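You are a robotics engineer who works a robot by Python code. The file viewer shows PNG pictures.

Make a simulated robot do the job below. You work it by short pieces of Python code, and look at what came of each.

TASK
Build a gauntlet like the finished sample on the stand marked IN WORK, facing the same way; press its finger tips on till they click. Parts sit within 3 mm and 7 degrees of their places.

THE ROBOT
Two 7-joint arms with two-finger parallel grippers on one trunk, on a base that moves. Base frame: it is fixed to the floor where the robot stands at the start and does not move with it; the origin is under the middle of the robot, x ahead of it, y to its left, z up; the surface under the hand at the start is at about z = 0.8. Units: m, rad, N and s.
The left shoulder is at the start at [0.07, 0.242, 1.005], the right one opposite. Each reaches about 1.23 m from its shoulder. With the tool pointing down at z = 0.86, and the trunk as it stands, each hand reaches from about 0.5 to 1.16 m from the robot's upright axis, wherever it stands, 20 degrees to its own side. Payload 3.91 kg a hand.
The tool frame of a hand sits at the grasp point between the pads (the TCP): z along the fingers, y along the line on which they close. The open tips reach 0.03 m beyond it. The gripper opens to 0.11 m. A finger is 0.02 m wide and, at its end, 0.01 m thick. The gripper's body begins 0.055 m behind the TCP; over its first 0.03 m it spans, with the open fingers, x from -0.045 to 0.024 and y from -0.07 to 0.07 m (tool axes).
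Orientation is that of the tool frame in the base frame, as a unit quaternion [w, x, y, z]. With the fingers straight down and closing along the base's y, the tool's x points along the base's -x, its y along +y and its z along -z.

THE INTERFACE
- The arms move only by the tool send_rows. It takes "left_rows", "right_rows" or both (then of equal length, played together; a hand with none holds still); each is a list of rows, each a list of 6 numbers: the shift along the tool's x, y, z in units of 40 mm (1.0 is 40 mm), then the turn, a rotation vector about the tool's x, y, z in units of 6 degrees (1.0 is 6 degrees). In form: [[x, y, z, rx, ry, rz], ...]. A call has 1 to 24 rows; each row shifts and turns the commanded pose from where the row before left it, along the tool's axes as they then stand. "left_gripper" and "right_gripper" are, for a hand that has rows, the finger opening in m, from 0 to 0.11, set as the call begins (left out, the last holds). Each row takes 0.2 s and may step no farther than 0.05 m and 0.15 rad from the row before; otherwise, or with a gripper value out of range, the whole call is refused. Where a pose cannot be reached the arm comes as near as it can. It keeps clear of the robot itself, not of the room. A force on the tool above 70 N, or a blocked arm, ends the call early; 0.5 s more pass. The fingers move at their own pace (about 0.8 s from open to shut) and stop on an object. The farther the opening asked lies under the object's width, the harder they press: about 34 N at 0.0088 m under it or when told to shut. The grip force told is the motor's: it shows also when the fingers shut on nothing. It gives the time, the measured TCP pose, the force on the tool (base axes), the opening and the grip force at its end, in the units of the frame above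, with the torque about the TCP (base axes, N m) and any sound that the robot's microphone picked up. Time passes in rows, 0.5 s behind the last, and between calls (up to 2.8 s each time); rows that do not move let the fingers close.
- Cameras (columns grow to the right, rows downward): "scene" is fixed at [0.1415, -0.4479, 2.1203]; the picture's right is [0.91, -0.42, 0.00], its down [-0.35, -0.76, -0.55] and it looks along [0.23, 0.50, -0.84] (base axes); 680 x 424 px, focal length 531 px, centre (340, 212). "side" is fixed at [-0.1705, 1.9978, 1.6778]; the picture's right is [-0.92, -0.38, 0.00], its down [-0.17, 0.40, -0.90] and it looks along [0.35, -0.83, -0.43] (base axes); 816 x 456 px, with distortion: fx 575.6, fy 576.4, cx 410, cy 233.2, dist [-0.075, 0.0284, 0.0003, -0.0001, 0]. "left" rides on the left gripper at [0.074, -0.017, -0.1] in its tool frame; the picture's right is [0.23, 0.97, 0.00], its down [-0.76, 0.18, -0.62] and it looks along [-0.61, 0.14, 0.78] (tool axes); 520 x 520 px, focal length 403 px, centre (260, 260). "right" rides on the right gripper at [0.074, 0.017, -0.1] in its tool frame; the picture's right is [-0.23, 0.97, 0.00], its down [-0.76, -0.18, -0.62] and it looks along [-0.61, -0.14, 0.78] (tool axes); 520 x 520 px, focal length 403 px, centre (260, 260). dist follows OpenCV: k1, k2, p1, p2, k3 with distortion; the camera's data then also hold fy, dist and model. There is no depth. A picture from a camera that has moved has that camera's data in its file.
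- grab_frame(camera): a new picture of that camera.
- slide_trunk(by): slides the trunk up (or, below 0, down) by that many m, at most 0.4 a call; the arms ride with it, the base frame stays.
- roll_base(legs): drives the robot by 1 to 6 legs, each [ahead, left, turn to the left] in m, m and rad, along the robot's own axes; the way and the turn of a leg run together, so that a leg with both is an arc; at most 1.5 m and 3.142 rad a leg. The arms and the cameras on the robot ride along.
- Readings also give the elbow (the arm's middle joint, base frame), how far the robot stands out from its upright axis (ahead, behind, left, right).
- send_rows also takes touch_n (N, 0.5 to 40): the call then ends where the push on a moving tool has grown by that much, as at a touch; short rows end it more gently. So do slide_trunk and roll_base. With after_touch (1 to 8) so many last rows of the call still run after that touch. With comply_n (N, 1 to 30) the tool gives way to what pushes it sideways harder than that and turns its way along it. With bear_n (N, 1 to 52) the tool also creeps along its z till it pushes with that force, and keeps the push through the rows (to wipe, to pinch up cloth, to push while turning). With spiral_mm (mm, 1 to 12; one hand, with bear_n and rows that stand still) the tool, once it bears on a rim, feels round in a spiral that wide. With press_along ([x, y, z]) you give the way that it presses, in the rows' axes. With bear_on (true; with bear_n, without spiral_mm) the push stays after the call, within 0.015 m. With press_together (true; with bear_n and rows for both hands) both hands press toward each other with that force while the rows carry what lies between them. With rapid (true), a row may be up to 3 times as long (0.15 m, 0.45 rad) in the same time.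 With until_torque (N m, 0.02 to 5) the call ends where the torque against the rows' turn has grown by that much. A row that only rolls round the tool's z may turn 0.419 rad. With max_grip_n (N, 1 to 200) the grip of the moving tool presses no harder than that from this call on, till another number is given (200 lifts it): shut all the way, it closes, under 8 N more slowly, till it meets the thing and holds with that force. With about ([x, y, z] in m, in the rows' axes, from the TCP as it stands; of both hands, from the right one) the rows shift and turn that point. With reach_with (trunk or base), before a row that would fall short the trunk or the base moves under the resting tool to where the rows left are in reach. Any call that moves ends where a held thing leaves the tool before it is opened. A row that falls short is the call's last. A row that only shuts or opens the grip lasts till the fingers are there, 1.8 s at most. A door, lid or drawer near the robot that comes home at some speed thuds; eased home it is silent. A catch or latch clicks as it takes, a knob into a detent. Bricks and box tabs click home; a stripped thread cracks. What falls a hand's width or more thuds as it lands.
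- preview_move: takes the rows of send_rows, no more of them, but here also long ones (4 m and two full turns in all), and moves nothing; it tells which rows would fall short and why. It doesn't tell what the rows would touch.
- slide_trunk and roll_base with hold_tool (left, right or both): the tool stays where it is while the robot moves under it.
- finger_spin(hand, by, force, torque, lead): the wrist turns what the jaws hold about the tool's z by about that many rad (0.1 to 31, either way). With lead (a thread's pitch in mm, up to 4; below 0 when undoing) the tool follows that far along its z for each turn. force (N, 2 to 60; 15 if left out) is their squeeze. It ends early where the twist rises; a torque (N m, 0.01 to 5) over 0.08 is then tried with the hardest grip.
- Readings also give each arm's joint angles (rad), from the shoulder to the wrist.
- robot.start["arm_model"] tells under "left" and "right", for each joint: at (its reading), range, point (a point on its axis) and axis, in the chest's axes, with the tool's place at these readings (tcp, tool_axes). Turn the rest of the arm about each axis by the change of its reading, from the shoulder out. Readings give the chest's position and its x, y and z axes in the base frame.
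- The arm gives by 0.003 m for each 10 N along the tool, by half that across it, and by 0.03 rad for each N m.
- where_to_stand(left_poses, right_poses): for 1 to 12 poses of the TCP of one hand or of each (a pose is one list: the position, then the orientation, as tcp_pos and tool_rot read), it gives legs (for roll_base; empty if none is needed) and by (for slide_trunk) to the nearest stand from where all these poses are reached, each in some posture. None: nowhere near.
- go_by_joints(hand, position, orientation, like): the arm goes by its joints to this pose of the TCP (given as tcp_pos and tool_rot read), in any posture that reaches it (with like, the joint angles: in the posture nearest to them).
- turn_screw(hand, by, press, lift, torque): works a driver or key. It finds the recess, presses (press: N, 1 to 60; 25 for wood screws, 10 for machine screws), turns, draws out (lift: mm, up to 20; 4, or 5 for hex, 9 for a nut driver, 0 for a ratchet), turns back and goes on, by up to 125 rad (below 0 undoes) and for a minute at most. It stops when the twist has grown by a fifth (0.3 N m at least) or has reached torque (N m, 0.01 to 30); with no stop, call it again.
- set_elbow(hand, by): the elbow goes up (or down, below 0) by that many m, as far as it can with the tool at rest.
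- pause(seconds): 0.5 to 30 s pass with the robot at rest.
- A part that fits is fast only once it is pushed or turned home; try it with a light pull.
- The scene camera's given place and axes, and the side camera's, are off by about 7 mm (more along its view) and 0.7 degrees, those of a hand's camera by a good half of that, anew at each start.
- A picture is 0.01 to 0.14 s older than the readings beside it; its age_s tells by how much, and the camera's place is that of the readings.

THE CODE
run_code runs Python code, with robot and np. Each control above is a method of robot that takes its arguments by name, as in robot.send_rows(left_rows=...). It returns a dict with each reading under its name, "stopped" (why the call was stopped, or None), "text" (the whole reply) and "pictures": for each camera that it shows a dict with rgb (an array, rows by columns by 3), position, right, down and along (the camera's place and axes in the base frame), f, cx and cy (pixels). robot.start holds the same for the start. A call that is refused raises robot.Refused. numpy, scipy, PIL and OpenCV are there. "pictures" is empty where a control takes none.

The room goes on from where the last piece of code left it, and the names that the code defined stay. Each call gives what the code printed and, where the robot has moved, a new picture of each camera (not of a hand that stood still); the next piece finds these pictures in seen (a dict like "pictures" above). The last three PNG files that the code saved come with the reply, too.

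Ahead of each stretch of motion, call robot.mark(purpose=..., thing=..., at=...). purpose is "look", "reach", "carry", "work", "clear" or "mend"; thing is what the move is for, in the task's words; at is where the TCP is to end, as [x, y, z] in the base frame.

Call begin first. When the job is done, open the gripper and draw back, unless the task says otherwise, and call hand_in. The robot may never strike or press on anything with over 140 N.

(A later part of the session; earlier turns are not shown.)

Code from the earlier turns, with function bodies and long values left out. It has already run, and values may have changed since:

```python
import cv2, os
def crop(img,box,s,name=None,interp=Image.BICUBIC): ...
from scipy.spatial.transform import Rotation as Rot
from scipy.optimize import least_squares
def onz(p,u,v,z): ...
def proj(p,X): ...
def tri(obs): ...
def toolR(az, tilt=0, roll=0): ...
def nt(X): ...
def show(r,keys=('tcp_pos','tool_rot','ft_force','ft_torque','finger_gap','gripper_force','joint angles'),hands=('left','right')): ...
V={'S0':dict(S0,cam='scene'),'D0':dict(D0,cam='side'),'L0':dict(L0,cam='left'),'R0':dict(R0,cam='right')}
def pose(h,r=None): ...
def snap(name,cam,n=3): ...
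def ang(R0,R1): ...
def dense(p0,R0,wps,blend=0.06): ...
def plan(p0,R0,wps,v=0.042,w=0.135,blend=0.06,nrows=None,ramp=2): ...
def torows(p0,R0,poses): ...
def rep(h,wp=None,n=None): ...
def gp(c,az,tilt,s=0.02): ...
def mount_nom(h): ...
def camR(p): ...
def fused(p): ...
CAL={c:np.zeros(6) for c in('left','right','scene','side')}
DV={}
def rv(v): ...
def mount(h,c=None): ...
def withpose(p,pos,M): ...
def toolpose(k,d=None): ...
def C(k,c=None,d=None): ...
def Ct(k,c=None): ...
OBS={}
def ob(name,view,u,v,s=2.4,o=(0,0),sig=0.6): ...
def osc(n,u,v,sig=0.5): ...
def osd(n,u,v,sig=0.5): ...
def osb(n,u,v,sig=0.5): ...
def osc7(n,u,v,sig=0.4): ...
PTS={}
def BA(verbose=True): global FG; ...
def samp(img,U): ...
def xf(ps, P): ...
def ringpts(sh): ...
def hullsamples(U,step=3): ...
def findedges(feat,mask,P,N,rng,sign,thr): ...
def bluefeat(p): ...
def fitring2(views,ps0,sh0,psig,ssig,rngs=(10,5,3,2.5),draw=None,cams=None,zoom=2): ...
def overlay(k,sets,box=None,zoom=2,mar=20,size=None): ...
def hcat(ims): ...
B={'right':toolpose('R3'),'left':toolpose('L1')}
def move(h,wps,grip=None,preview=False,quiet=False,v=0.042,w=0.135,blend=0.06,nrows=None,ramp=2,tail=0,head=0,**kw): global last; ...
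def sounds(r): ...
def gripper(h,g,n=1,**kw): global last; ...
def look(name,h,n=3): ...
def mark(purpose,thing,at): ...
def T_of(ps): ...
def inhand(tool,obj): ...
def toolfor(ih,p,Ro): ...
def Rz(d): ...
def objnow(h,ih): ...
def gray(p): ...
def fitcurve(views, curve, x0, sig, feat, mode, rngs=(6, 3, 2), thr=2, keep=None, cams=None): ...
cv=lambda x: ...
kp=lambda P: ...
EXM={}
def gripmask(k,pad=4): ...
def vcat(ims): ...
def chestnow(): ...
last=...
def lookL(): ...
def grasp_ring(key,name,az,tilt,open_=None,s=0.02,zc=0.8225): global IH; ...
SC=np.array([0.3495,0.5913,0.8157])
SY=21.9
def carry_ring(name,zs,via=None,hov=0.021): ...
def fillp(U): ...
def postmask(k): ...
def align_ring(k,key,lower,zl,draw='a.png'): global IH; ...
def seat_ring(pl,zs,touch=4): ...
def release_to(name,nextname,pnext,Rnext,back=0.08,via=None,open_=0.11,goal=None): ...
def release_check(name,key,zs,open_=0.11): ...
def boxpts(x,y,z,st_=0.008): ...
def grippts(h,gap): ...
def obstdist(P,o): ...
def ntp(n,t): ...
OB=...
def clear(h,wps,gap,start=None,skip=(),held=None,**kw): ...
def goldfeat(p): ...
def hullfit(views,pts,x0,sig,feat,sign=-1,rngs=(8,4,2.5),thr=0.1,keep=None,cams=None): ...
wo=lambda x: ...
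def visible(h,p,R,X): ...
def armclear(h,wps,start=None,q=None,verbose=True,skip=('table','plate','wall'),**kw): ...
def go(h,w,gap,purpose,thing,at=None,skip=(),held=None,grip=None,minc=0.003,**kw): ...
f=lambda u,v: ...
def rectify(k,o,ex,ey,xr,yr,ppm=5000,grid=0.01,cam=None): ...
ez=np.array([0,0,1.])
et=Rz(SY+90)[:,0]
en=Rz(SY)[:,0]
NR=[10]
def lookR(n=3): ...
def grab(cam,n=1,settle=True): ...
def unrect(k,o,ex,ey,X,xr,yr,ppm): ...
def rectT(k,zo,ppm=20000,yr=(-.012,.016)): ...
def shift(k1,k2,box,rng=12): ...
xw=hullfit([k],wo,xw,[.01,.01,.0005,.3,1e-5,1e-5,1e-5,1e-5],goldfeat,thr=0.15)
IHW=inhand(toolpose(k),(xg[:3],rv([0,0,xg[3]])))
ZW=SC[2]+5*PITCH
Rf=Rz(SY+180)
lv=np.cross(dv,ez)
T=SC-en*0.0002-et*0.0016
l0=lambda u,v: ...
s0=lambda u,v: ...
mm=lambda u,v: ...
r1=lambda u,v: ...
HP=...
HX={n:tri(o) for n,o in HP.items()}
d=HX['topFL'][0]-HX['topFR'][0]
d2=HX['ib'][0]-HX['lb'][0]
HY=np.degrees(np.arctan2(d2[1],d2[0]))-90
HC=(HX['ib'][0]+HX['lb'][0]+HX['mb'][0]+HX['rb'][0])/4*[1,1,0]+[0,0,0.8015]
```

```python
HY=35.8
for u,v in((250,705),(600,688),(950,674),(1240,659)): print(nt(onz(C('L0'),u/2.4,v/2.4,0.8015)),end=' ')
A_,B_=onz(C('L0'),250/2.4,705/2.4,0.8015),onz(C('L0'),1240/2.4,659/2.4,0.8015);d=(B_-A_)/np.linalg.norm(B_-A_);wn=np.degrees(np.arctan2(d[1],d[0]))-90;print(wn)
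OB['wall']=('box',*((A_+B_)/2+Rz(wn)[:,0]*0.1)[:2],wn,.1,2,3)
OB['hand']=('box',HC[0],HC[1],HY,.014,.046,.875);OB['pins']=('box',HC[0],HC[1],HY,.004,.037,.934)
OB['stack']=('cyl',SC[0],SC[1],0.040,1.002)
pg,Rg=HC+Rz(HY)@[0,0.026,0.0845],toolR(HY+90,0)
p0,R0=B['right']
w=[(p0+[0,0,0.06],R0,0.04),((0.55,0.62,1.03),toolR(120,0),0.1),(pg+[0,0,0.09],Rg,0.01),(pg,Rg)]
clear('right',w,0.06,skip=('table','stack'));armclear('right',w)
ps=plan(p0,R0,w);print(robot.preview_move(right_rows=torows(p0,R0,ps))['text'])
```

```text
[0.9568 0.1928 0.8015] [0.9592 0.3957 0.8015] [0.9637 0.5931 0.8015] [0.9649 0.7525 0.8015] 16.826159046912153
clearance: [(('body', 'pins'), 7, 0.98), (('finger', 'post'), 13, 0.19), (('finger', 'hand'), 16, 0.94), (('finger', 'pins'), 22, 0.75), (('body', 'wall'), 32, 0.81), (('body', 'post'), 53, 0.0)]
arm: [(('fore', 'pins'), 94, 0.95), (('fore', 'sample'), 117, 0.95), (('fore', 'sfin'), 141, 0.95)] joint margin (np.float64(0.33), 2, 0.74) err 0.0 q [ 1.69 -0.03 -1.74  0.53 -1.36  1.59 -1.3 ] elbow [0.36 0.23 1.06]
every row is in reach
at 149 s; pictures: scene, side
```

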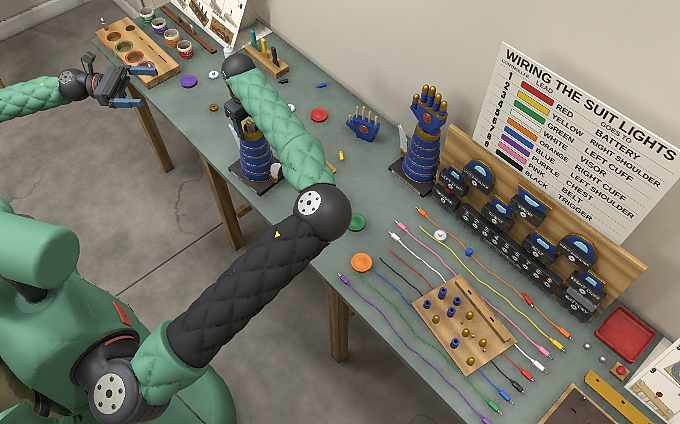

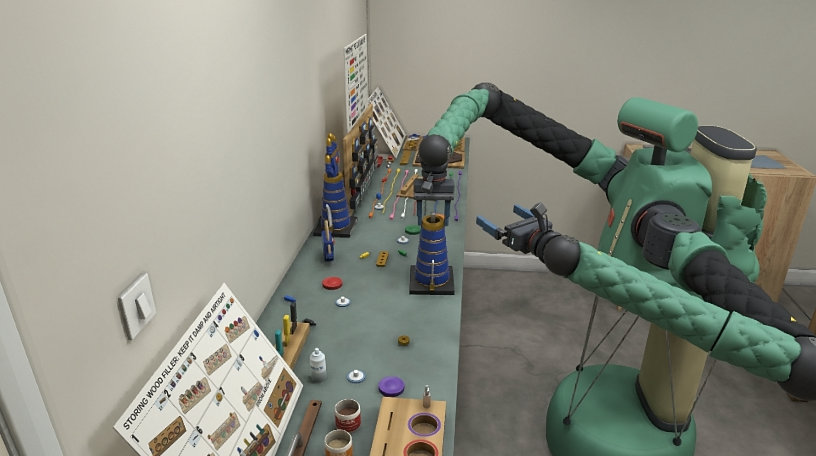

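```python
mark('clear','gold wrist ring',B['right'][0]+[0,0,0.07])
gripper('right',0.078)
w=[(p0+[0,0,0.075],R0,0.03),((0.55,0.62,1.05),toolR(120,0),0.1),(pg+[0,0,0.095],Rg)]
go('right',w,0.078,'reach','hand plate',at=pg,skip=('table','stack'))
k=lookR();c=C(k)
PIN={'index':(0.033,.122),'middle':(0.011,.132),'ring':(-0.011,.122),'little':(-0.033,.112),'thumb':(0.059,.0695)}
def pintops(o): return np.array([[0,t,z] for t,z in PIN.values()])@o[1].T+o[0]
U=proj(c,pintops((HC,Rz(HY))));print(U)
overlay(k,[U],box=np.array([190,60,340,260]),zoom=4).save('a.png')
```

```text
right p=[0.3488 0.5904 1.0177] F=[-0.5, 0.0, -0.1] T=[-0.03, -0.02, 0.01] gap=0.0784 gf=0.0 q=[ 2.06  0.22 -1.78  1.6  -1.1   1.46 -0.3 ] err=[ 0.3263 -0.3835 -0.9995] mm rot=[ 0.    0.01 -0.05] rows=None stopped: None {'left_mean force': [0.21, 0.12, 0.05], 'right_mean force': [-0.27, -0.1, 1.16]}
clearance: [(('finger', 'post'), 26, 0.28), (('body', 'wall'), 32, 0.98), (('finger', 'pins'), 33, 0.89), (('body', 'post'), 53, 0.0), (('finger', 'wall'), 56, 0.98), (('finger', 'stack2'), 62, 0.0)]
arm: [(('fore', 'sample'), 123, 0.94), (('fore', 'post'), 147, 0.0), (('fore', 'stack'), 169, 0.0)] joint margin (np.float64(0.31), 2, 0.94) err 0.0 q [ 1.78 -0.09 -1.77  0.4  -1.29  1.68 -1.37] elbow [0.34 0.26 1.11]
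right p=[0.6987 0.5971 0.9808] F=[0.4, 0.8, -0.3] T=[0.04, -0.01, 0.03] gap=0.0784 gf=0.1 q=[ 1.81 -0.04 -1.82  0.5  -1.23  1.65 -1.32] err=[ 0.8151  0.7572 -0.2   ] mm rot=[0.15 0.05 0.2 ] rows=13 stopped: None {}
[[256.0673 155.6654]
 [267.7417 212.8105]
 [277.3869 239.7349]
 [285.1277 261.3434]
 [244.7537  58.6421]]
at 153 s; pictures: scene, right, side, a.png
```

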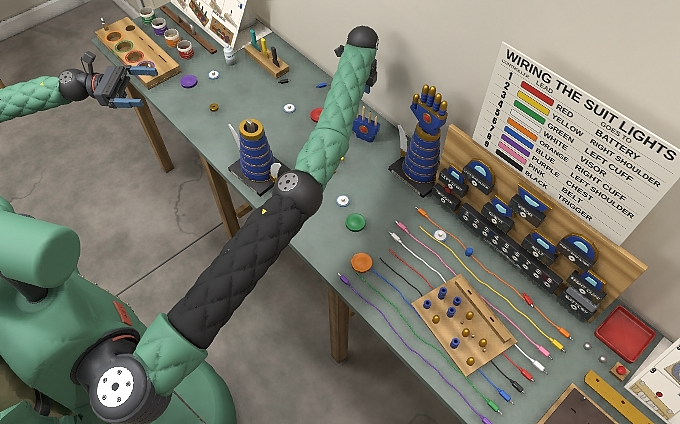

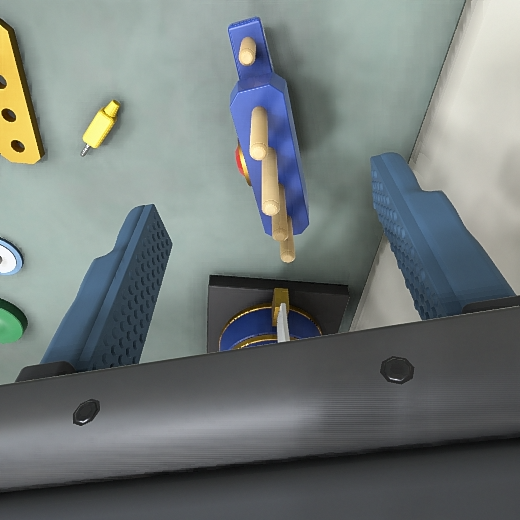

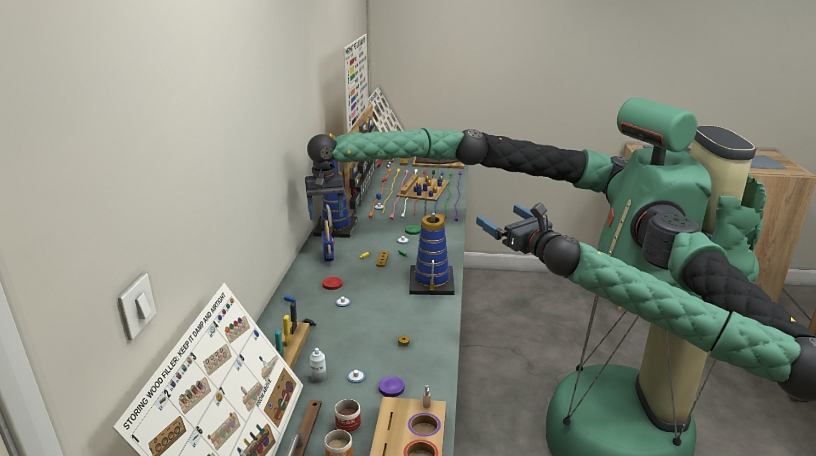

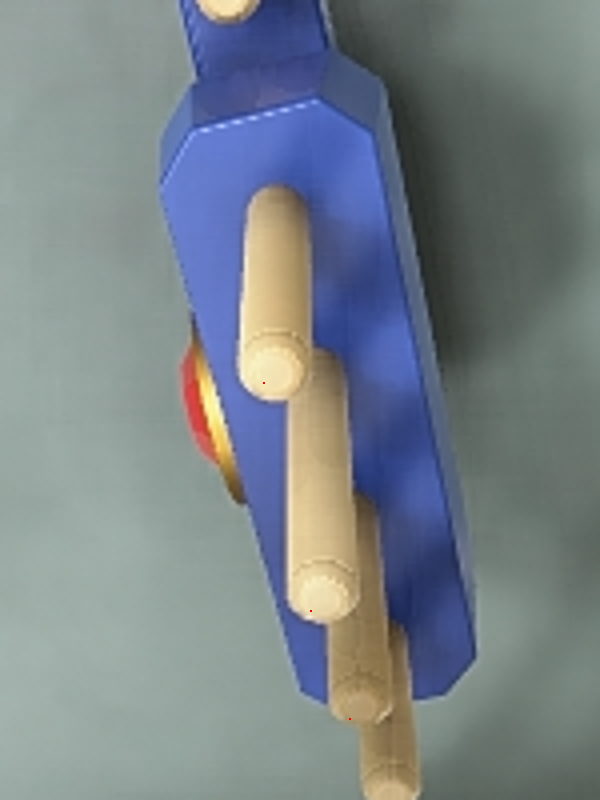

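```python
def fitpose(obs,x0,sig,model):
    # obs: list of (cam, idx, uv)
    def res(x):
        X=xf(x,model);return np.r_[np.concatenate([(proj(c,X[i])[0]-uv)/0.5 for c,i,uv in obs]),(x-x0)/np.array(sig)]
    s=least_squares(res,np.array(x0,float),x_scale=np.r_[[.001]*3,[.01]*3]);print('pose',s.x[:3],np.degrees(s.x[3:]).round(2),'res',(s.fun[:-6]*.5).round(1));return s.x
PM=np.array([[0,t,z] for t,z in PIN.values()])
z4=lambda u,v:np.array([190+u/4,60+v/4])
hp=fitpose([(c,0,z4(275,374)),(c,1,z4(323,598)),(c,2,z4(360,703)),(c,3,z4(391,783)),(c,4,np.array([246.8,58.5]))],np.r_[HC,np.radians(HY),0,0],[.005,.005,.0007,.05,.001,.001],PM)
HC=hp[:3];HY=np.degrees(hp[3])
pg,Rg=HC*[1,1,0]+[0,0,0.8015]+Rz(HY)@[0,0.026,0.0845],toolR(HY+90,0)
move('right',[(pg+[0,0,0.05],Rg,0.02),(pg,Rg)],v=0.018,grip=0.052)
assert not last['stopped'] and np.linalg.norm(last['right_ft_force'])<4
ka=lookR()
hcat([crop(V[ka],(170,110,370,350),3),crop(V[ka],(0,0,520,390),1)]).save('a.png')
tp=toolpose(ka);print(proj(C(ka),pintops((HC,Rz(HY)))))
```

```text
pose [0.7144 0.5757 0.7984] [36.39  0.01  0.01] res [-0.1 -0.5 -0.2 -0.2  0.2  0.4  0.3  2.  -0.2 -0.8]
right p=[0.6991 0.5976 0.8884] F=[-0.4, -0.2, -0.2] T=[0.04, -0.01, 0.01] gap=0.0524 gf=0.1 q=[ 1.73  0.01 -1.83  0.61 -1.27  1.55 -1.27] err=[0.1354 0.9806 2.4   ] mm rot=[-0.1  -0.2  -0.39] rows=8 stopped: None {}
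[[255.228  315.0568]
 [275.8005 401.4341]
 [290.0524 410.4795]
 [300.1455 416.8853]
 [236.1597 129.7489]]
at 156 s; pictures: scene, right, side, a.png
```

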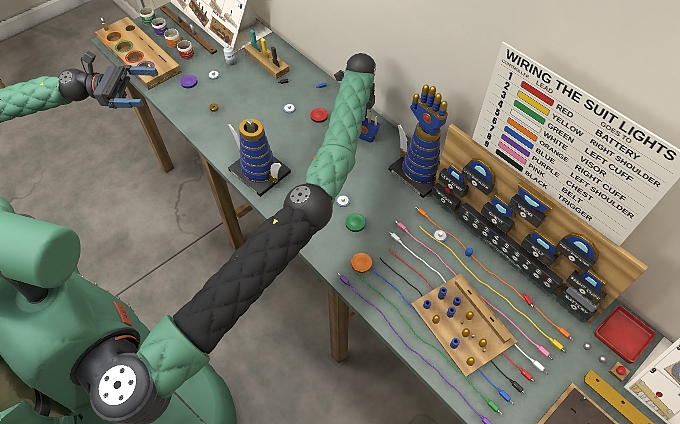

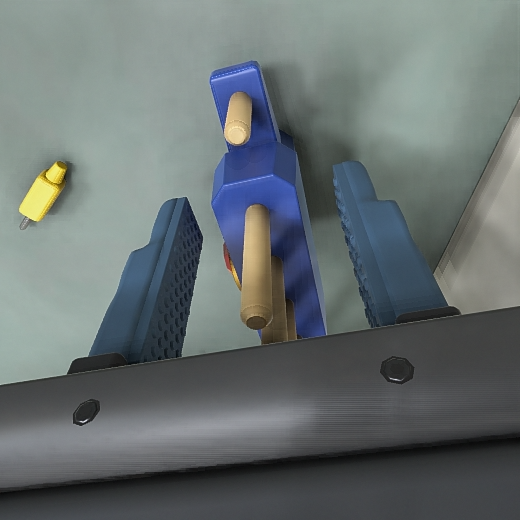

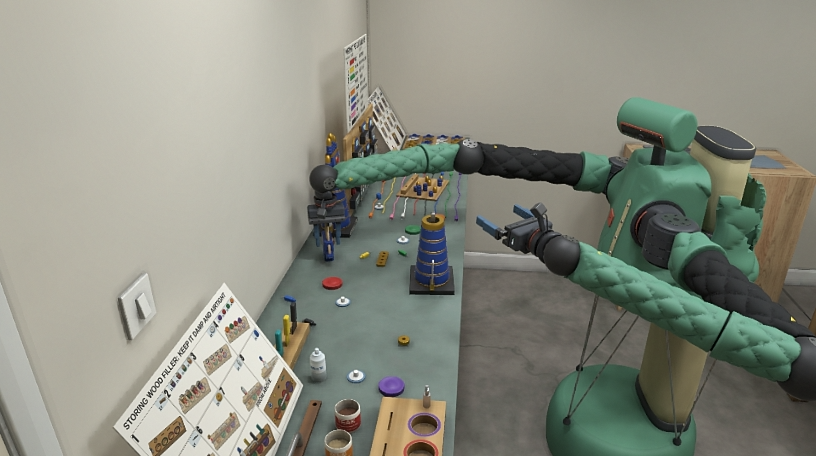

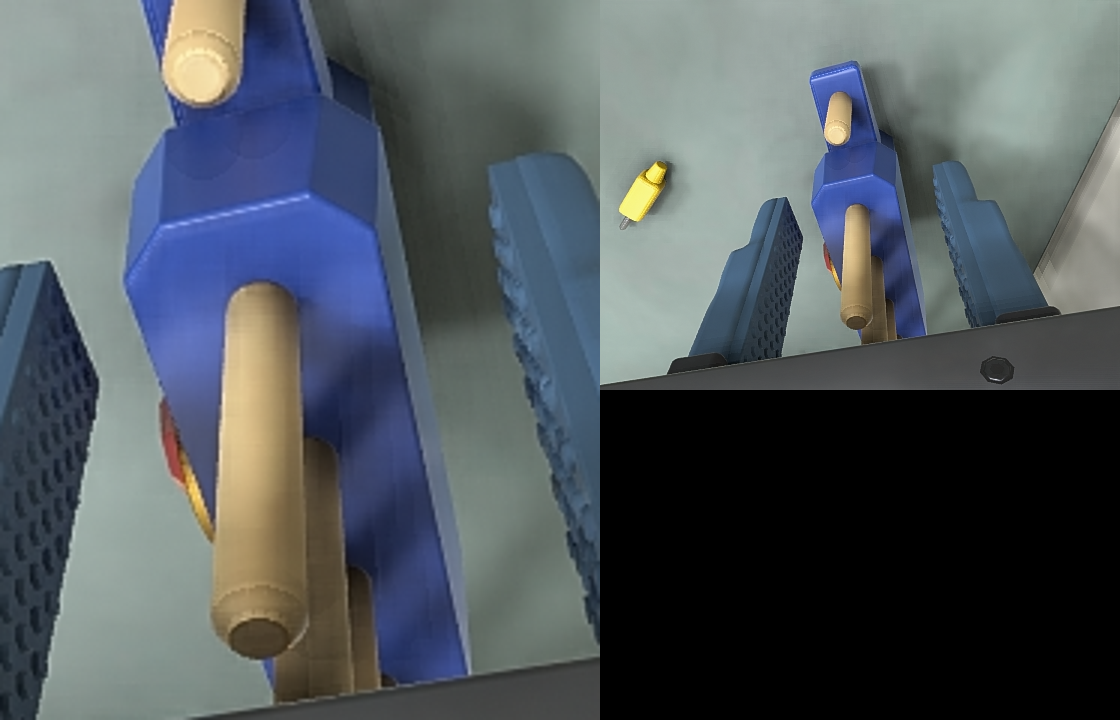

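```python
kh=k
for n,a in dict(pi=(275,374),pm=(323,598),pr=(360,703),pl=(391,783)).items(): ob(n,kh,*a,4,(190,60),0.4)
ob('pt',kh,246.8,58.5,1,sig=0.8)
ob('pi',ka,258,637,3,(170,110),.4);ob('pt',ka,203,76,3,(170,110),.4)
for n,a,b in[('pi',(344,429),(107,111)),('pm',(238,496),(157,62)),('pr',(149,492),(201,81)),('pl',(62,490),(242,98))]:
    ob(n,'L0',*a,5,(135,200),.4);ob(n,'M',*b,6,(95,120),.4)
ob('pt','L0',481,229,5,(135,200),.4);ob('pt','R1',825-360,244,5,(235,275),.4)
for n,a,b in[('cFL',(161,186),(124,283)),('cBL',(376,131),(379,236)),('cF2',(194,131),(162,229)),('cB2',(319,98),(311,194))]: ob(n,kh,*a,4,(190,60),.5);ob(n,ka,*b,3,(170,110),.5)
ob('cFL','L0',366,214,5,(135,200));ob('cFL','M',121,297,6,(95,120))
for n in('midtop','thumbtop'): OBS.pop(n,None)
BA(False);B['right']=toolpose(ka);print(CAL['right'],DV[kh],DV[ka])
d=PTS['pi']-PTS['pl'];HY=np.degrees(np.arctan2(d[1],d[0]))-90;HC=(PTS['pi']+PTS['pl']+PTS['pm']+PTS['pr'])/4*[1,1,0]+[0,0,.8015];print(HY,HC)
for n in('pi','pm','pr','pl','pt','cFL','cBL','cF2','cB2'): print(n,((PTS[n]-HC)@Rz(HY)*1e3).round(1))
tp=toolpose(ka);print('in tool',tp[1].T@(HC-tp[0]),(tp[1].T@Rz(HY)).round(3))
gripper('right',0.0,max_grip_n=25)
kb=lookR();crop(V[kb],(170,50,370,350),3,'a.png')
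```

```text
[ 0.0023 -0.0002  0.0005  0.0059 -0.0075  0.0028] [-0.     -0.0002  0.0009 -0.0005 -0.0003 -0.0003] [-0.0003  0.0004 -0.0002  0.0002 -0.     -0.    ]
36.32480245376634 [0.714  0.5761 0.8015]
pi [  0.   32.6 120.9]
pm [  0.   10.7 130.8]
pr [ -0.1 -10.8 120.9]
pl [  0.  -32.4 110.6]
pt [ 0.4 58.4 69.5]
cFL [-13.7  39.4  72.7]
cBL [14.4 40.9 77.1]
cF2 [-7.5 45.3 73.9]
cB2 [ 8.3 45.3 73.3]
in tool [-0.0258 -0.0008  0.087 ] [[ 0.004  1.    -0.004]
 [ 1.    -0.004  0.002]
 [ 0.002 -0.004 -1.   ]]
right p=[0.6979 0.5978 0.8876] F=[0.0, 0.2, 1.3] T=[0.04, 0.03, 0.01] gap=0.0293 gf=20.2 q=[ 1.73  0.01 -1.83  0.61 -1.27  1.55 -1.27] err=[-1.2019  0.149  -0.7503] mm rot=[-0.08  0.06  0.03] rows=None stopped: None {'left_mean force': [0.11, 0.04, -0.02], 'right_mean force': [-0.01, -0.04, 0.74]}
at 157 s; pictures: scene, right, side, a.png
```

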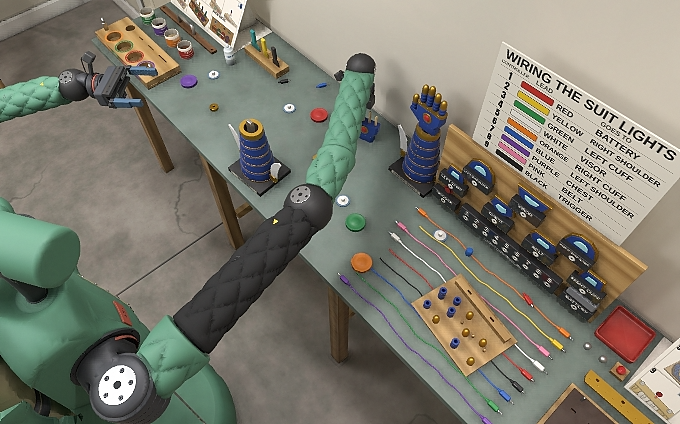

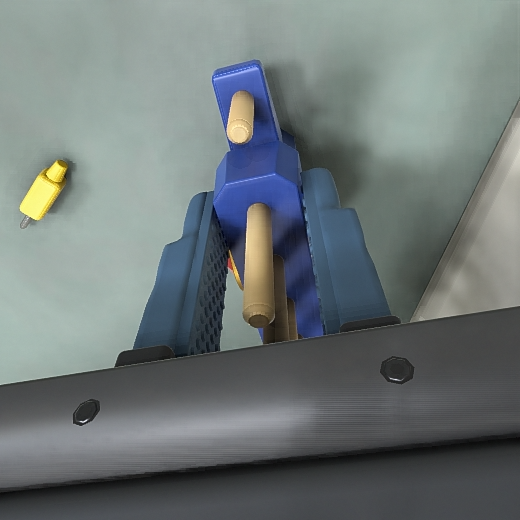

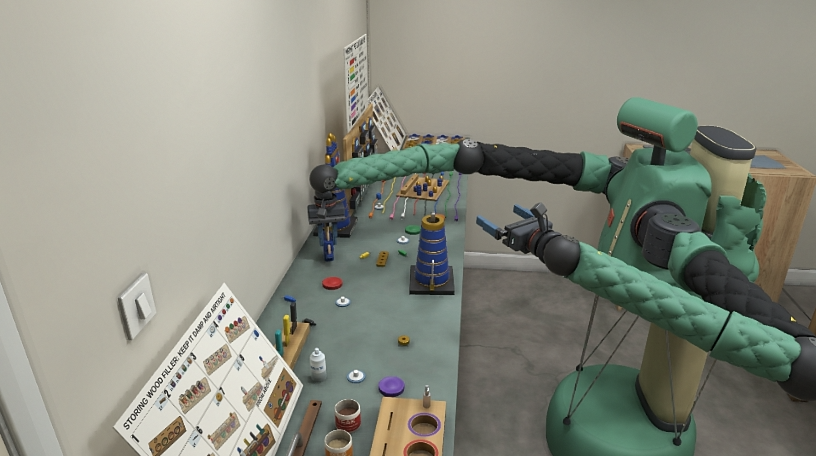

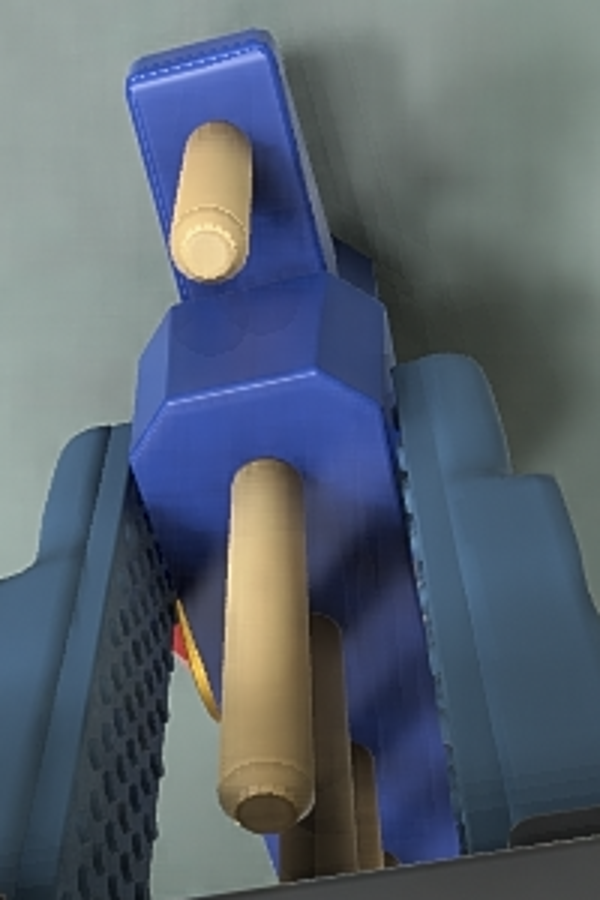

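```python
IHP=(np.array([-0.0255,0.0,0.0873]),np.array([[0,1.,0],[1,0,0],[0,0,-1]]))
IHP=(IHP[0],rv([0,-0.002,0])@IHP[1])
del OB['hand'],OB['pins']
o=objnow('right',IHP);Rf=Rz(SY);PT=np.array([0.3494,0.5907,1.0256])
hpts=np.r_[boxpts((-.016,.016),(-.03,.03),(0,.03)),boxpts((-.015,.015),(-.046,.072),(.03,.073))]@IHP[1].T+IHP[0]
w=[(*toolfor(IHP,o[0]+[-0.005,0,0.04],o[1]),0.03),(*toolfor(IHP,[0.47,0.59,1.055],Rz(SY+4)),0.08),(*toolfor(IHP,PT+[0,0,0.025],Rf),0.015),toolfor(IHP,PT+[0,0,0.008],Rf)]
go('right',w,0.03,'carry','hand plate',at=toolfor(IHP,[PT[0],PT[1],1.001],Rf)[0],held=hpts,skip=('table',),v=0.036)
k=lookR();snap('M5','left',4);snap('D5b','side',3);o=objnow('right',IHP);print(o[0]-PT, shift(kb,k,(222,100,280,330),6))
hcat([crop(V[k],(170,0,370,240),2.6),crop(V['M5'],(190,60,310,220),5)]).save('a.png')
```

```text
clearance: [(('held', 'post'), 10, 0.98), (('body', 'wall'), 31, 0.0), (('held', 'stack'), 32, 0.98), (('held', 'sfin'), 64, 0.0), (('finger', 'post'), 68, 0.98), (('held', 'wall'), 74, 0.0)]
arm: [(('fore', 'sample'), 118, 0.0), (('fore', 'finR'), 150, 0.0), (('fore', 'sfin'), 151, 0.0)] joint margin (np.float64(0.33), 6, 0.53) err 0.0 q [ 2.13  0.15 -1.73  1.44 -1.01  1.58 -0.36] elbow [0.32 0.11 1.29]
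right p=[0.3365 0.6127 1.1193] F=[0.5, 0.4, -1.3] T=[-0.02, -0.01, 0.02] gap=0.0293 gf=20.2 q=[ 2.14  0.17 -1.72  1.48 -1.02  1.57 -0.34] err=[-3.454  -1.4978 -1.6508] mm rot=[ 0.27 -0.3   0.12] rows=16 stopped: None {}
[-0.0019 -0.0017  0.0062] (array([ 0.01, -0.  ]), 0.915)
at 161 s; pictures: scene, right, side, a.png
```

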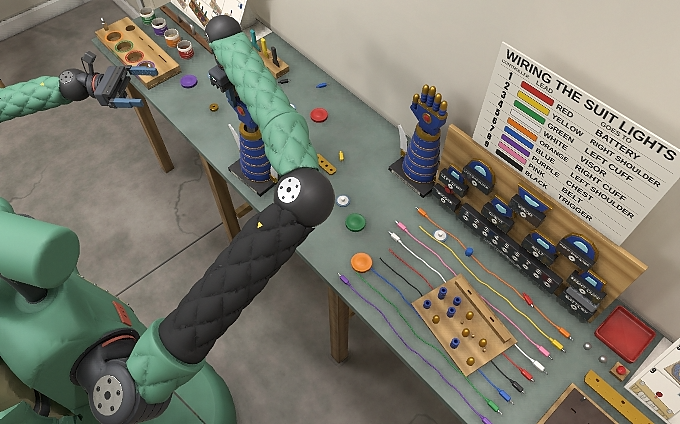

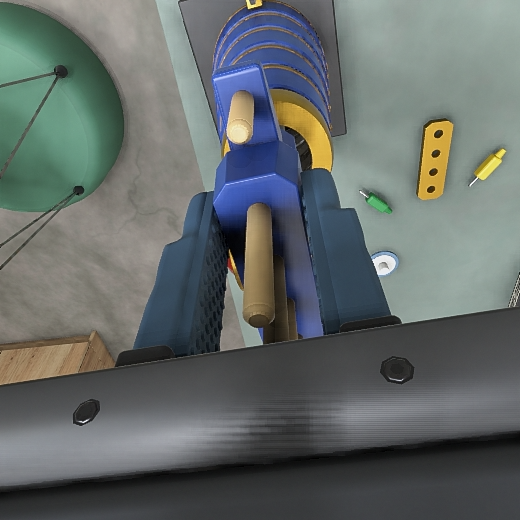

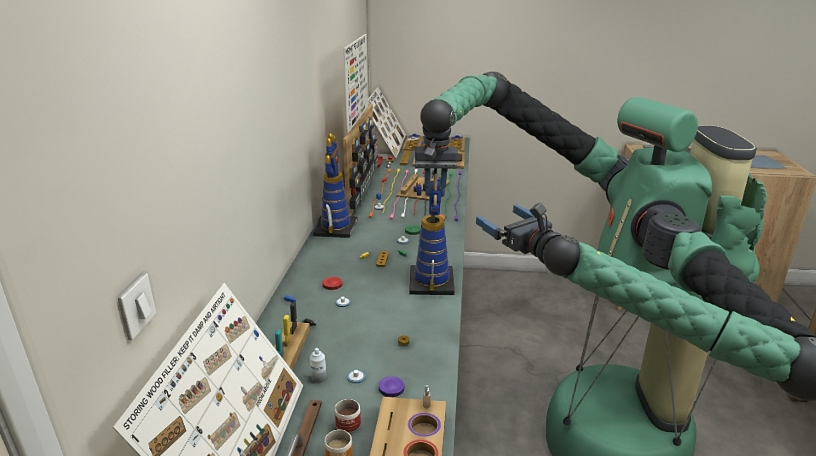

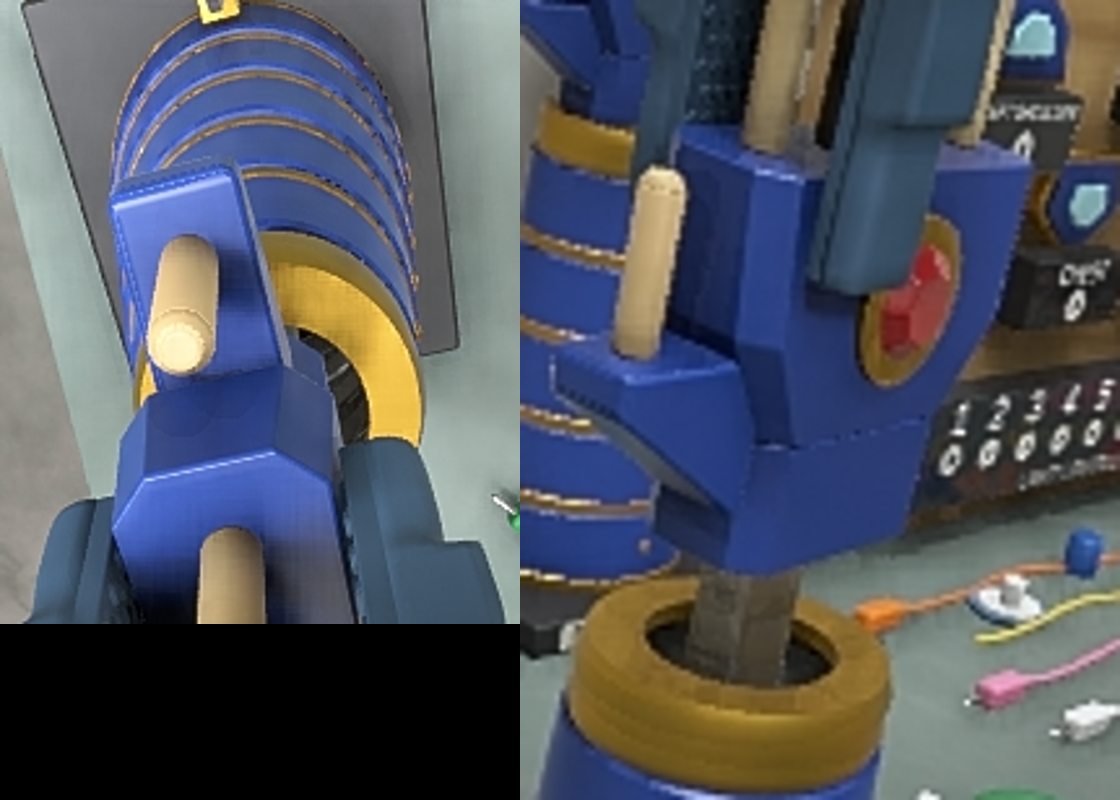

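```python
c=C(k);m=np.zeros((520,520),np.uint8);cv2.fillPoly(m,[np.array([(208,66),(264,55),(272,90),(285,122),(300,135),(304,175),(304,350),(205,350),(214,165),(228,150)],np.int32)],1);EXM[k]=cv2.dilate(m,np.ones((3,3),np.uint8))
xs=hullfit([k],wo,np.r_[PT[:2],ZW,np.radians(SY+180),xw[4:]],[.01,.01,.0007,.01,1e-5,1e-5,1e-5,1e-5],goldfeat,thr=0.15,rngs=(6,3,2));print(xs[:3],(o[0]-xs[:3])@Rz(SY))
# wrist ring against the post, in the picture taken when it was seated
kw_='R%d'%(int(kh[1:])-1);tw=toolpose(kw_);ow=tw[0]+tw[1]@IHW[0]
a=rectify(kw_,np.r_[ow[:2],ow[2]+0.040],en,et,(-.012,.012),(-.016,.016),14000,0.002)
b=rectify('M5',PT,lv,ez,(-.04,.04),(-.025,.04),9000,0.005)
hcat([a,b,overlay(k,[hullsamples(proj(c,wo(xs)),4)[0]],size=300)]).save('a.png')
```

```text
n [48] med 0.25
[0.3503 0.5896 0.9858] [-0.0028  0.0005  0.046 ]
at 161 s; pictures: a.png
```

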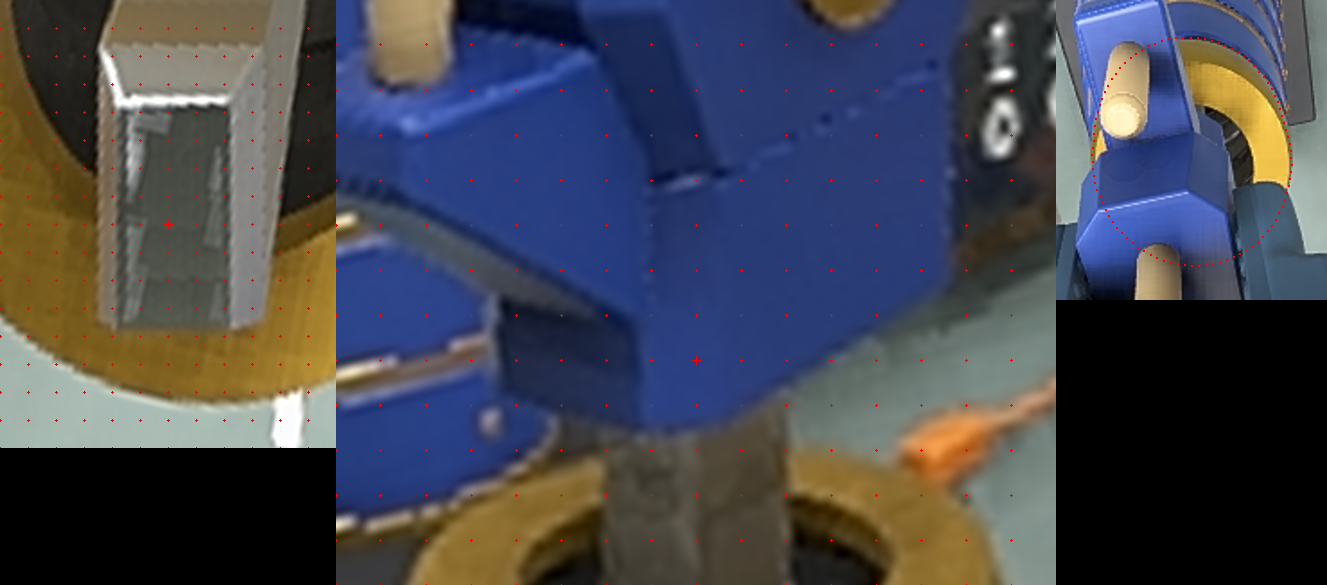

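```python
T=o[0]+en*0.0035+et*0.0009
mark('work','hand plate',toolfor(IHP,[T[0],T[1],1.001],Rf)[0])
move('right',[(*toolfor(IHP,[T[0],T[1],o[0][2]-0.001],Rf),0.001),toolfor(IHP,[T[0],T[1],0.997],Rf)],v=0.004,touch_n=5)
k=lookR();snap('M6','left',4);o=objnow('right',IHP);print(o[0],shift(kb,k,(222,100,280,330),6))
crop(V['M6'],(180,80,300,240),4,'a.png')
```

```text
right p=[0.3407 0.6144 1.1129] F=[-0.9, -0.4, -0.4] T=[-0.1, 0.07, 0.01] gap=0.0293 gf=20.0 q=[ 2.13  0.17 -1.72  1.46 -1.02  1.58 -0.35] err=[-0.2894 -0.2713 28.5492] mm rot=[-0.29  0.5   0.12] rows=12 stopped: stopped in row 5 (right hand): the force on the tool changed by as much as was asked; the commanded pose now lies on the row's line, as far along as the tool got {'stopped in row 5 (right hand)': "the force on the tool changed by as much as was asked; the commanded pose now lies on the row's line, as far along as the tool got"}
[0.3504 0.5908 1.0256] (array([ 0.04, -0.08]), 0.912)
at 163 s; pictures: scene, right, side, a.png
```

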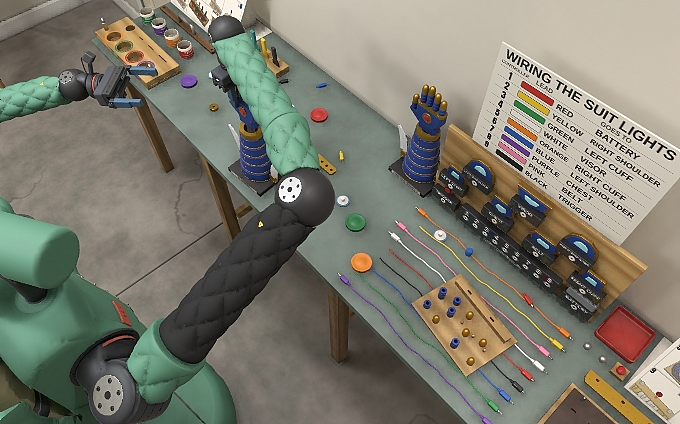

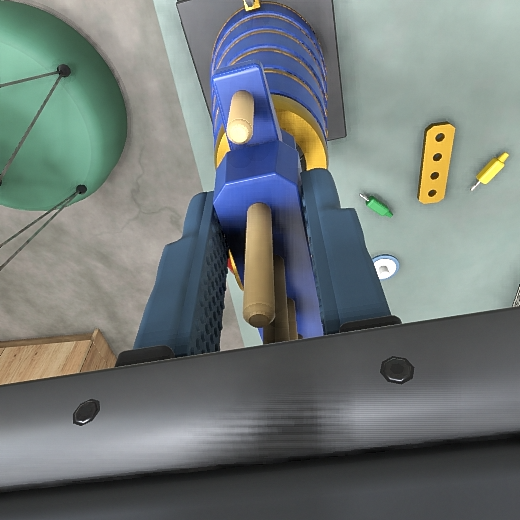

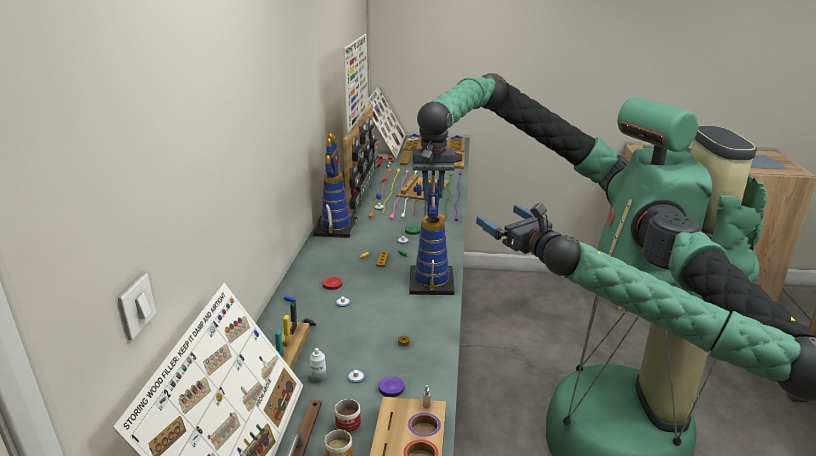

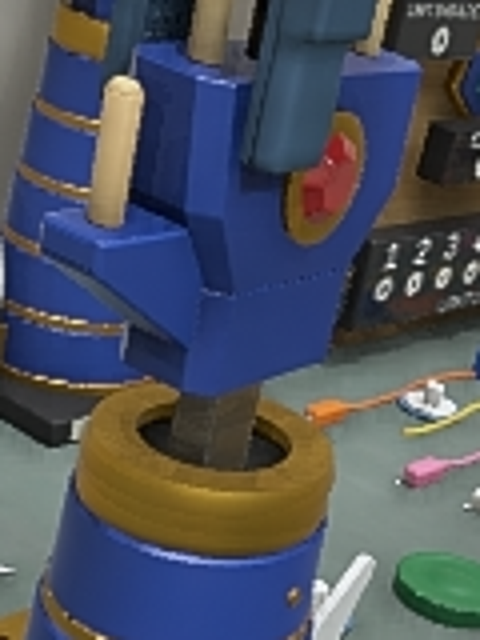

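```python
EXM[k]=EXM[[x for x in EXM][-1]]
c=C(k);xs=hullfit([k],wo,np.r_[PT[:2],ZW,np.radians(SY+180),xw[4:]],[.01,.01,.0007,.01,1e-5,1e-5,1e-5,1e-5],goldfeat,thr=0.15,rngs=(6,3,2));print(xs[:3],(o[0]-xs[:3])@Rz(SY),np.degrees(Rot.from_matrix(o[1]@Rf.T).as_rotvec()))
print('bar shift',shift('R%d'%(NR[0]-1),k,(412,112,460,208),10))
b=rectify('M6',PT,lv,ez,(-.04,.04),(-.025,.04),9000,0.005)
snap('D6b','side',6)
dD=np.r_[(SC-C('D6b')['position'])[:2],0];dD/=np.linalg.norm(dD);lD=np.cross(dD,ez);print(lD@Rz(SY))
hcat([b,rectify('D6b',PT,lD,ez,(-.04,.04),(-.04,.06),5000,0.01)]).save('a.png')
print(robot.pause(seconds=0.5)['text'])
```

```text
n [50] med 0.25
[0.3493 0.5897 0.9858] [0.0014 0.0007 0.0398] [-0.2339  0.4574  0.1191]
bar shift (array([1.11, 3.67]), 0.953)
[-0.9996  0.0283  0.    ]
clock: 163.1
left_tcp_pos: [0.1059, 0.7519, 1.1183]
left_tool_rot: [0.21, 0.648, -0.19, 0.707]
left_ft_force: [0.2, 0.5, 0.3]
left_mean force: [-0.08, 0.15, 0.02]
left_ft_torque: [0.01, 0.0, 0.01]
left_finger_gap: 0.1097
left_gripper_force: 0.0
left_joint angles: [1.609, 1.763, -1.358, 2.354, -0.089, 0.326, -1.269]
left_elbow: [-0.5406, 0.9352, 1.0095]
right_tcp_pos: [0.3406, 0.6145, 1.113]
right_tool_rot: [-0.002, 0.559, 0.829, -0.003]
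right_ft_force: [-1.0, -0.8, -0.5]
right_mean force: [-0.23, -0.64, -0.68]
right_ft_torque: [-0.07, 0.05, 0.01]
right_finger_gap: 0.0293
right_gripper_force: 20.5
right_joint angles: [2.126, 0.164, -1.723, 1.463, -1.019, 1.58, -0.347]
right_elbow: [0.3261, 0.1072, 1.2833]
trunk travel left (down, up): [-0.449, 0.491]
robot x, y, heading: [-0.2746, 0.2008, 0.343]
stands out: [0.78, 0.27, 0.869, 0.37]
chest position: [-0.2718, 0.2091, 1.0036]
chest axes: [[0.9398, 0.3418, -0.0069], [-0.3418, 0.9398, -0.0047], [0.0049, 0.0068, 1.0]]
at 163 s; pictures: scene, side, a.png
```

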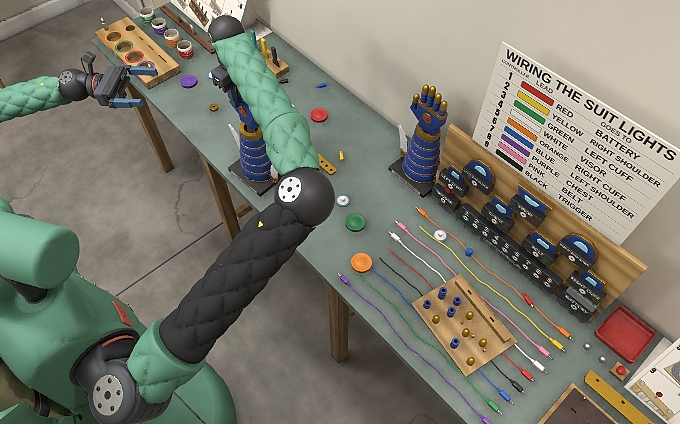

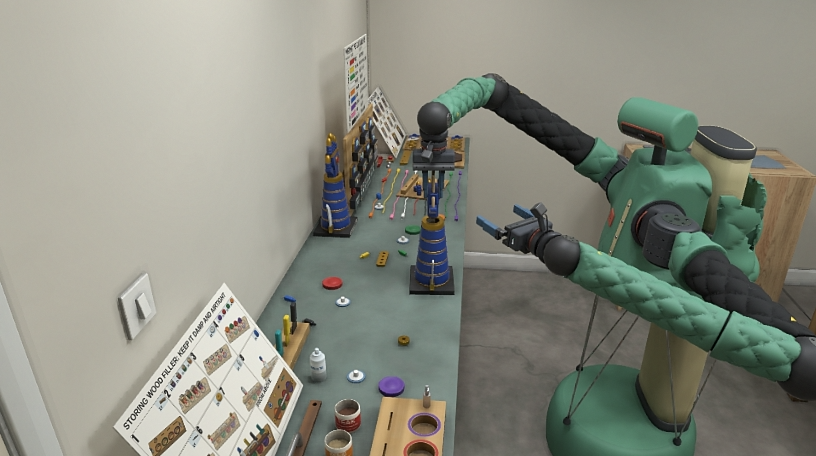

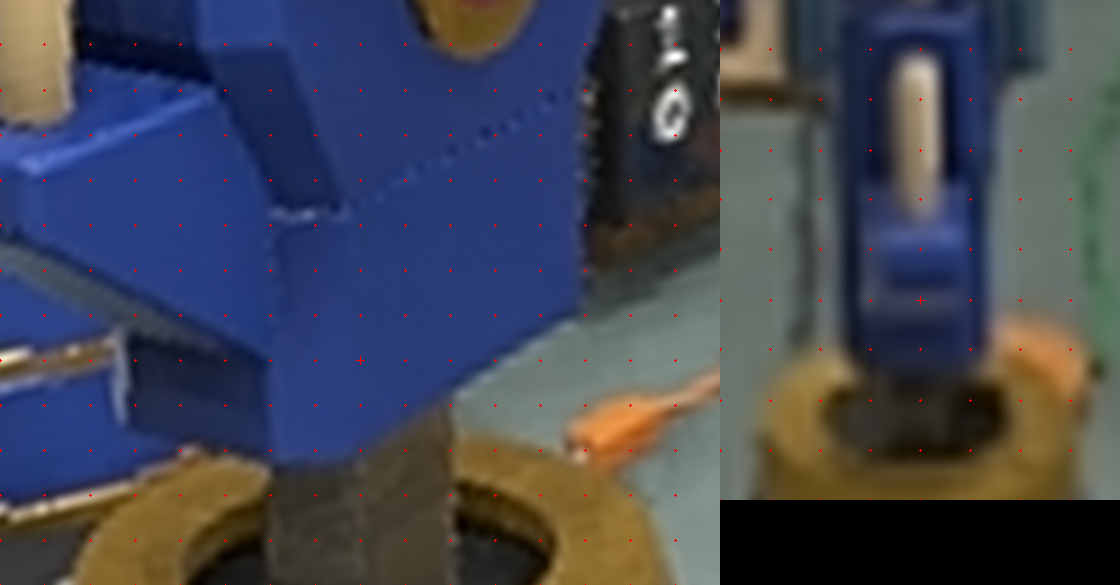

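```python
T=o[0]-en*0.0009+et*0.0004
mark('mend','hand plate',toolfor(IHP,[T[0],T[1],1.001],Rf)[0])
move('right',[(*toolfor(IHP,[T[0],T[1],o[0][2]+0.0012],Rf),0.0001),(*toolfor(IHP,[T[0],T[1],o[0][2]-0.003],Rf),0.0001),toolfor(IHP,[T[0],T[1],0.997],Rf)],v=0.003,touch_n=5)
k=lookR();snap('M7','left',4);o=objnow('right',IHP);print(o[0],shift(kb,k,(222,100,280,330),6))
crop(V['M7'],(180,80,300,240),4,'a.png')
```

```text
right p=[0.3388 0.6141 1.091 ] F=[0.5, 1.1, -0.3] T=[0.05, -0.07, 0.02] gap=0.0293 gf=20.3 q=[ 2.11  0.17 -1.73  1.5  -1.05  1.55 -0.33] err=[-1.1753 -0.2754  6.6492] mm rot=[ 0.02 -0.27  0.02] rows=13 stopped: stopped in row 12 (right hand): the force on the tool changed by as much as was asked; the commanded pose now lies on the row's line, as far along as the tool got {'stopped in row 12 (right hand)': "the force on the tool changed by as much as was asked; the commanded pose now lies on the row's line, as far along as the tool got"}
[0.349  0.5906 1.003 ] (array([ 0.04, -0.07]), 0.912)
at 166 s; pictures: scene, right, side, a.png
```

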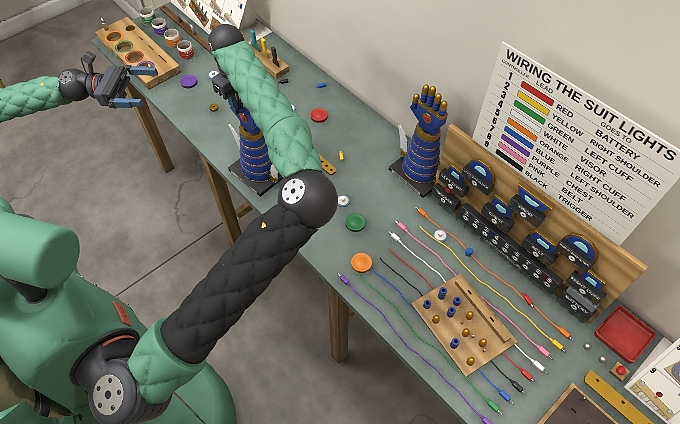

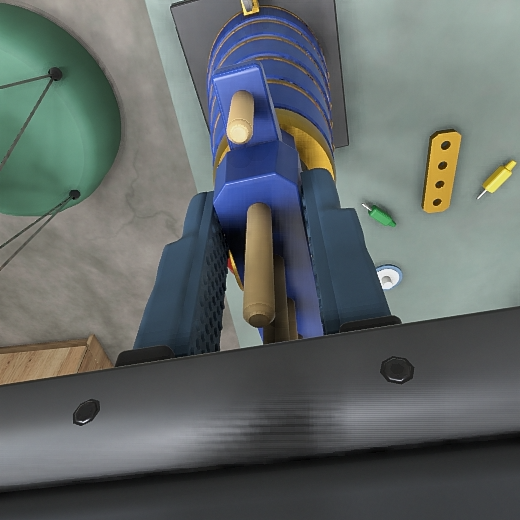

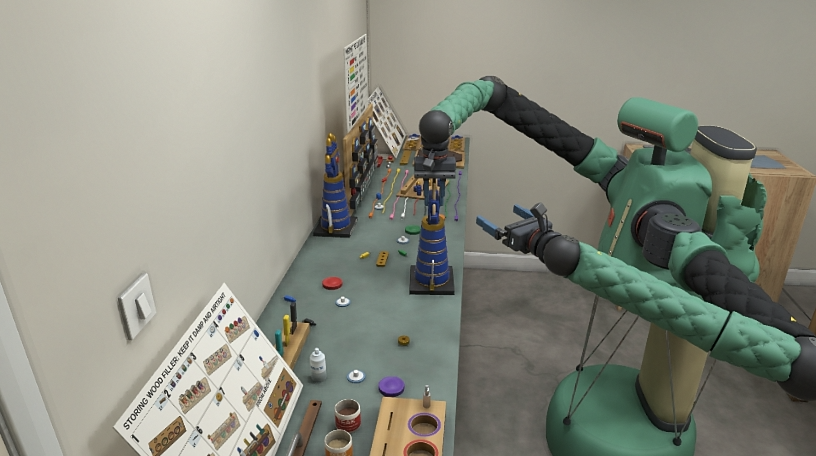

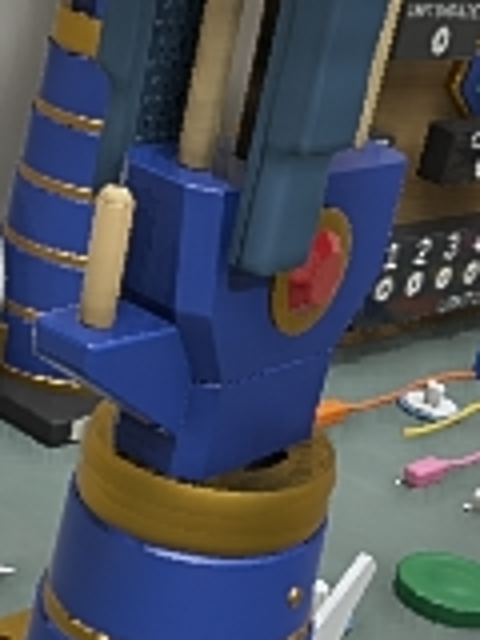

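```python
mark('clear','hand plate',B['right'][0]+[0,0,0.1])
gripper('right',0.05)
kp=lookR();print('settled by',shift(k,kp,(222,100,280,330),8))
ZP=1.0015
OB['hand']=('box',PT[0],PT[1],SY,.014,.046,ZP+.073);OB['pins']=('box',PT[0],PT[1],SY,.004,.037,ZP+.132);OB['thumb']=('cyl',*(PT+et*0.059)[:2],.012,ZP+0.07);del OB['post']
BC=(PTS['h1']+PTS['h2']+PTS['h3']+PTS['h4'])/4;d=PTS['h4']-PTS['h1'];BY=np.degrees(np.arctan2(d[1],d[0]))-90;print(BC,BY,np.linalg.norm(d)/3)
pg,Rg=np.array([BC[0],BC[1],0.8328]),toolR(BY+90,0)
p0,R0=B['right']
w=[(p0+[0,0,0.105],R0,0.025),((0.50,0.54,1.17),Rg,0.08),(pg+[0,0,0.06],Rg)]
go('right',w,0.05,'reach','knuckle bar',at=pg,skip=('table',))
k=lookR();snap('M8','left',6);snap('D8','side',4);snap('S8','scene',4)
hcat([rectify(k,BC,Rz(BY)[:,0],Rz(BY)[:,1],(-.025,.025),(-.055,.055),7000,0.011),crop(V['M8'],(180,30,300,240),3.7)]).save('a.png')
```

```text
right p=[0.3393 0.615  1.0907] F=[-0.4, 0.1, -1.7] T=[0.02, 0.01, 0.03] gap=0.0499 gf=0.2 q=[ 2.11  0.17 -1.73  1.5  -1.05  1.55 -0.33] err=[0.2538 0.932  0.4263] mm rot=[-0.07  0.09 -0.09] rows=None stopped: None {'left_mean force': [-0.23, 0.14, -0.23], 'right_mean force': [0.28, 0.31, -0.07]}
settled by (array([0.03, 0.42]), 0.919)
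[0.5431 0.5253 0.8075] 16.553256689459076 0.022035394606086556
clearance: [(('finger', 'hand'), 11, 0.0), (('body', 'pins'), 15, 0.0), (('finger', 'pins'), 21, 0.0), (('finger', 'thumb'), 22, 0.0), (('finger', 'stack'), 61, 0.0), (('cam', 'pins'), 65, 0.0)]
arm: [(('fore', 'pins'), 107, 0.0), (('fore', 'hand'), 117, 0.9), (('fore', 'stack'), 136, 0.95)] joint margin (np.float64(0.33), 6, 0.35) err 0.0 q [ 1.83  0.31 -1.83  1.35 -1.29  1.46 -0.52] elbow [0.4  0.05 1.13]
right p=[0.5447 0.5257 0.893 ] F=[-0.1, -0.1, -0.3] T=[0.02, -0.01, 0.0] gap=0.0499 gf=0.0 q=[ 1.88  0.32 -1.88  1.38 -1.25  1.41 -0.51] err=[1.63   0.4163 0.2   ] mm rot=[ 0.28 -0.21 -0.13] rows=15 stopped: None {}
at 171 s; pictures: scene, right, side, a.png
```

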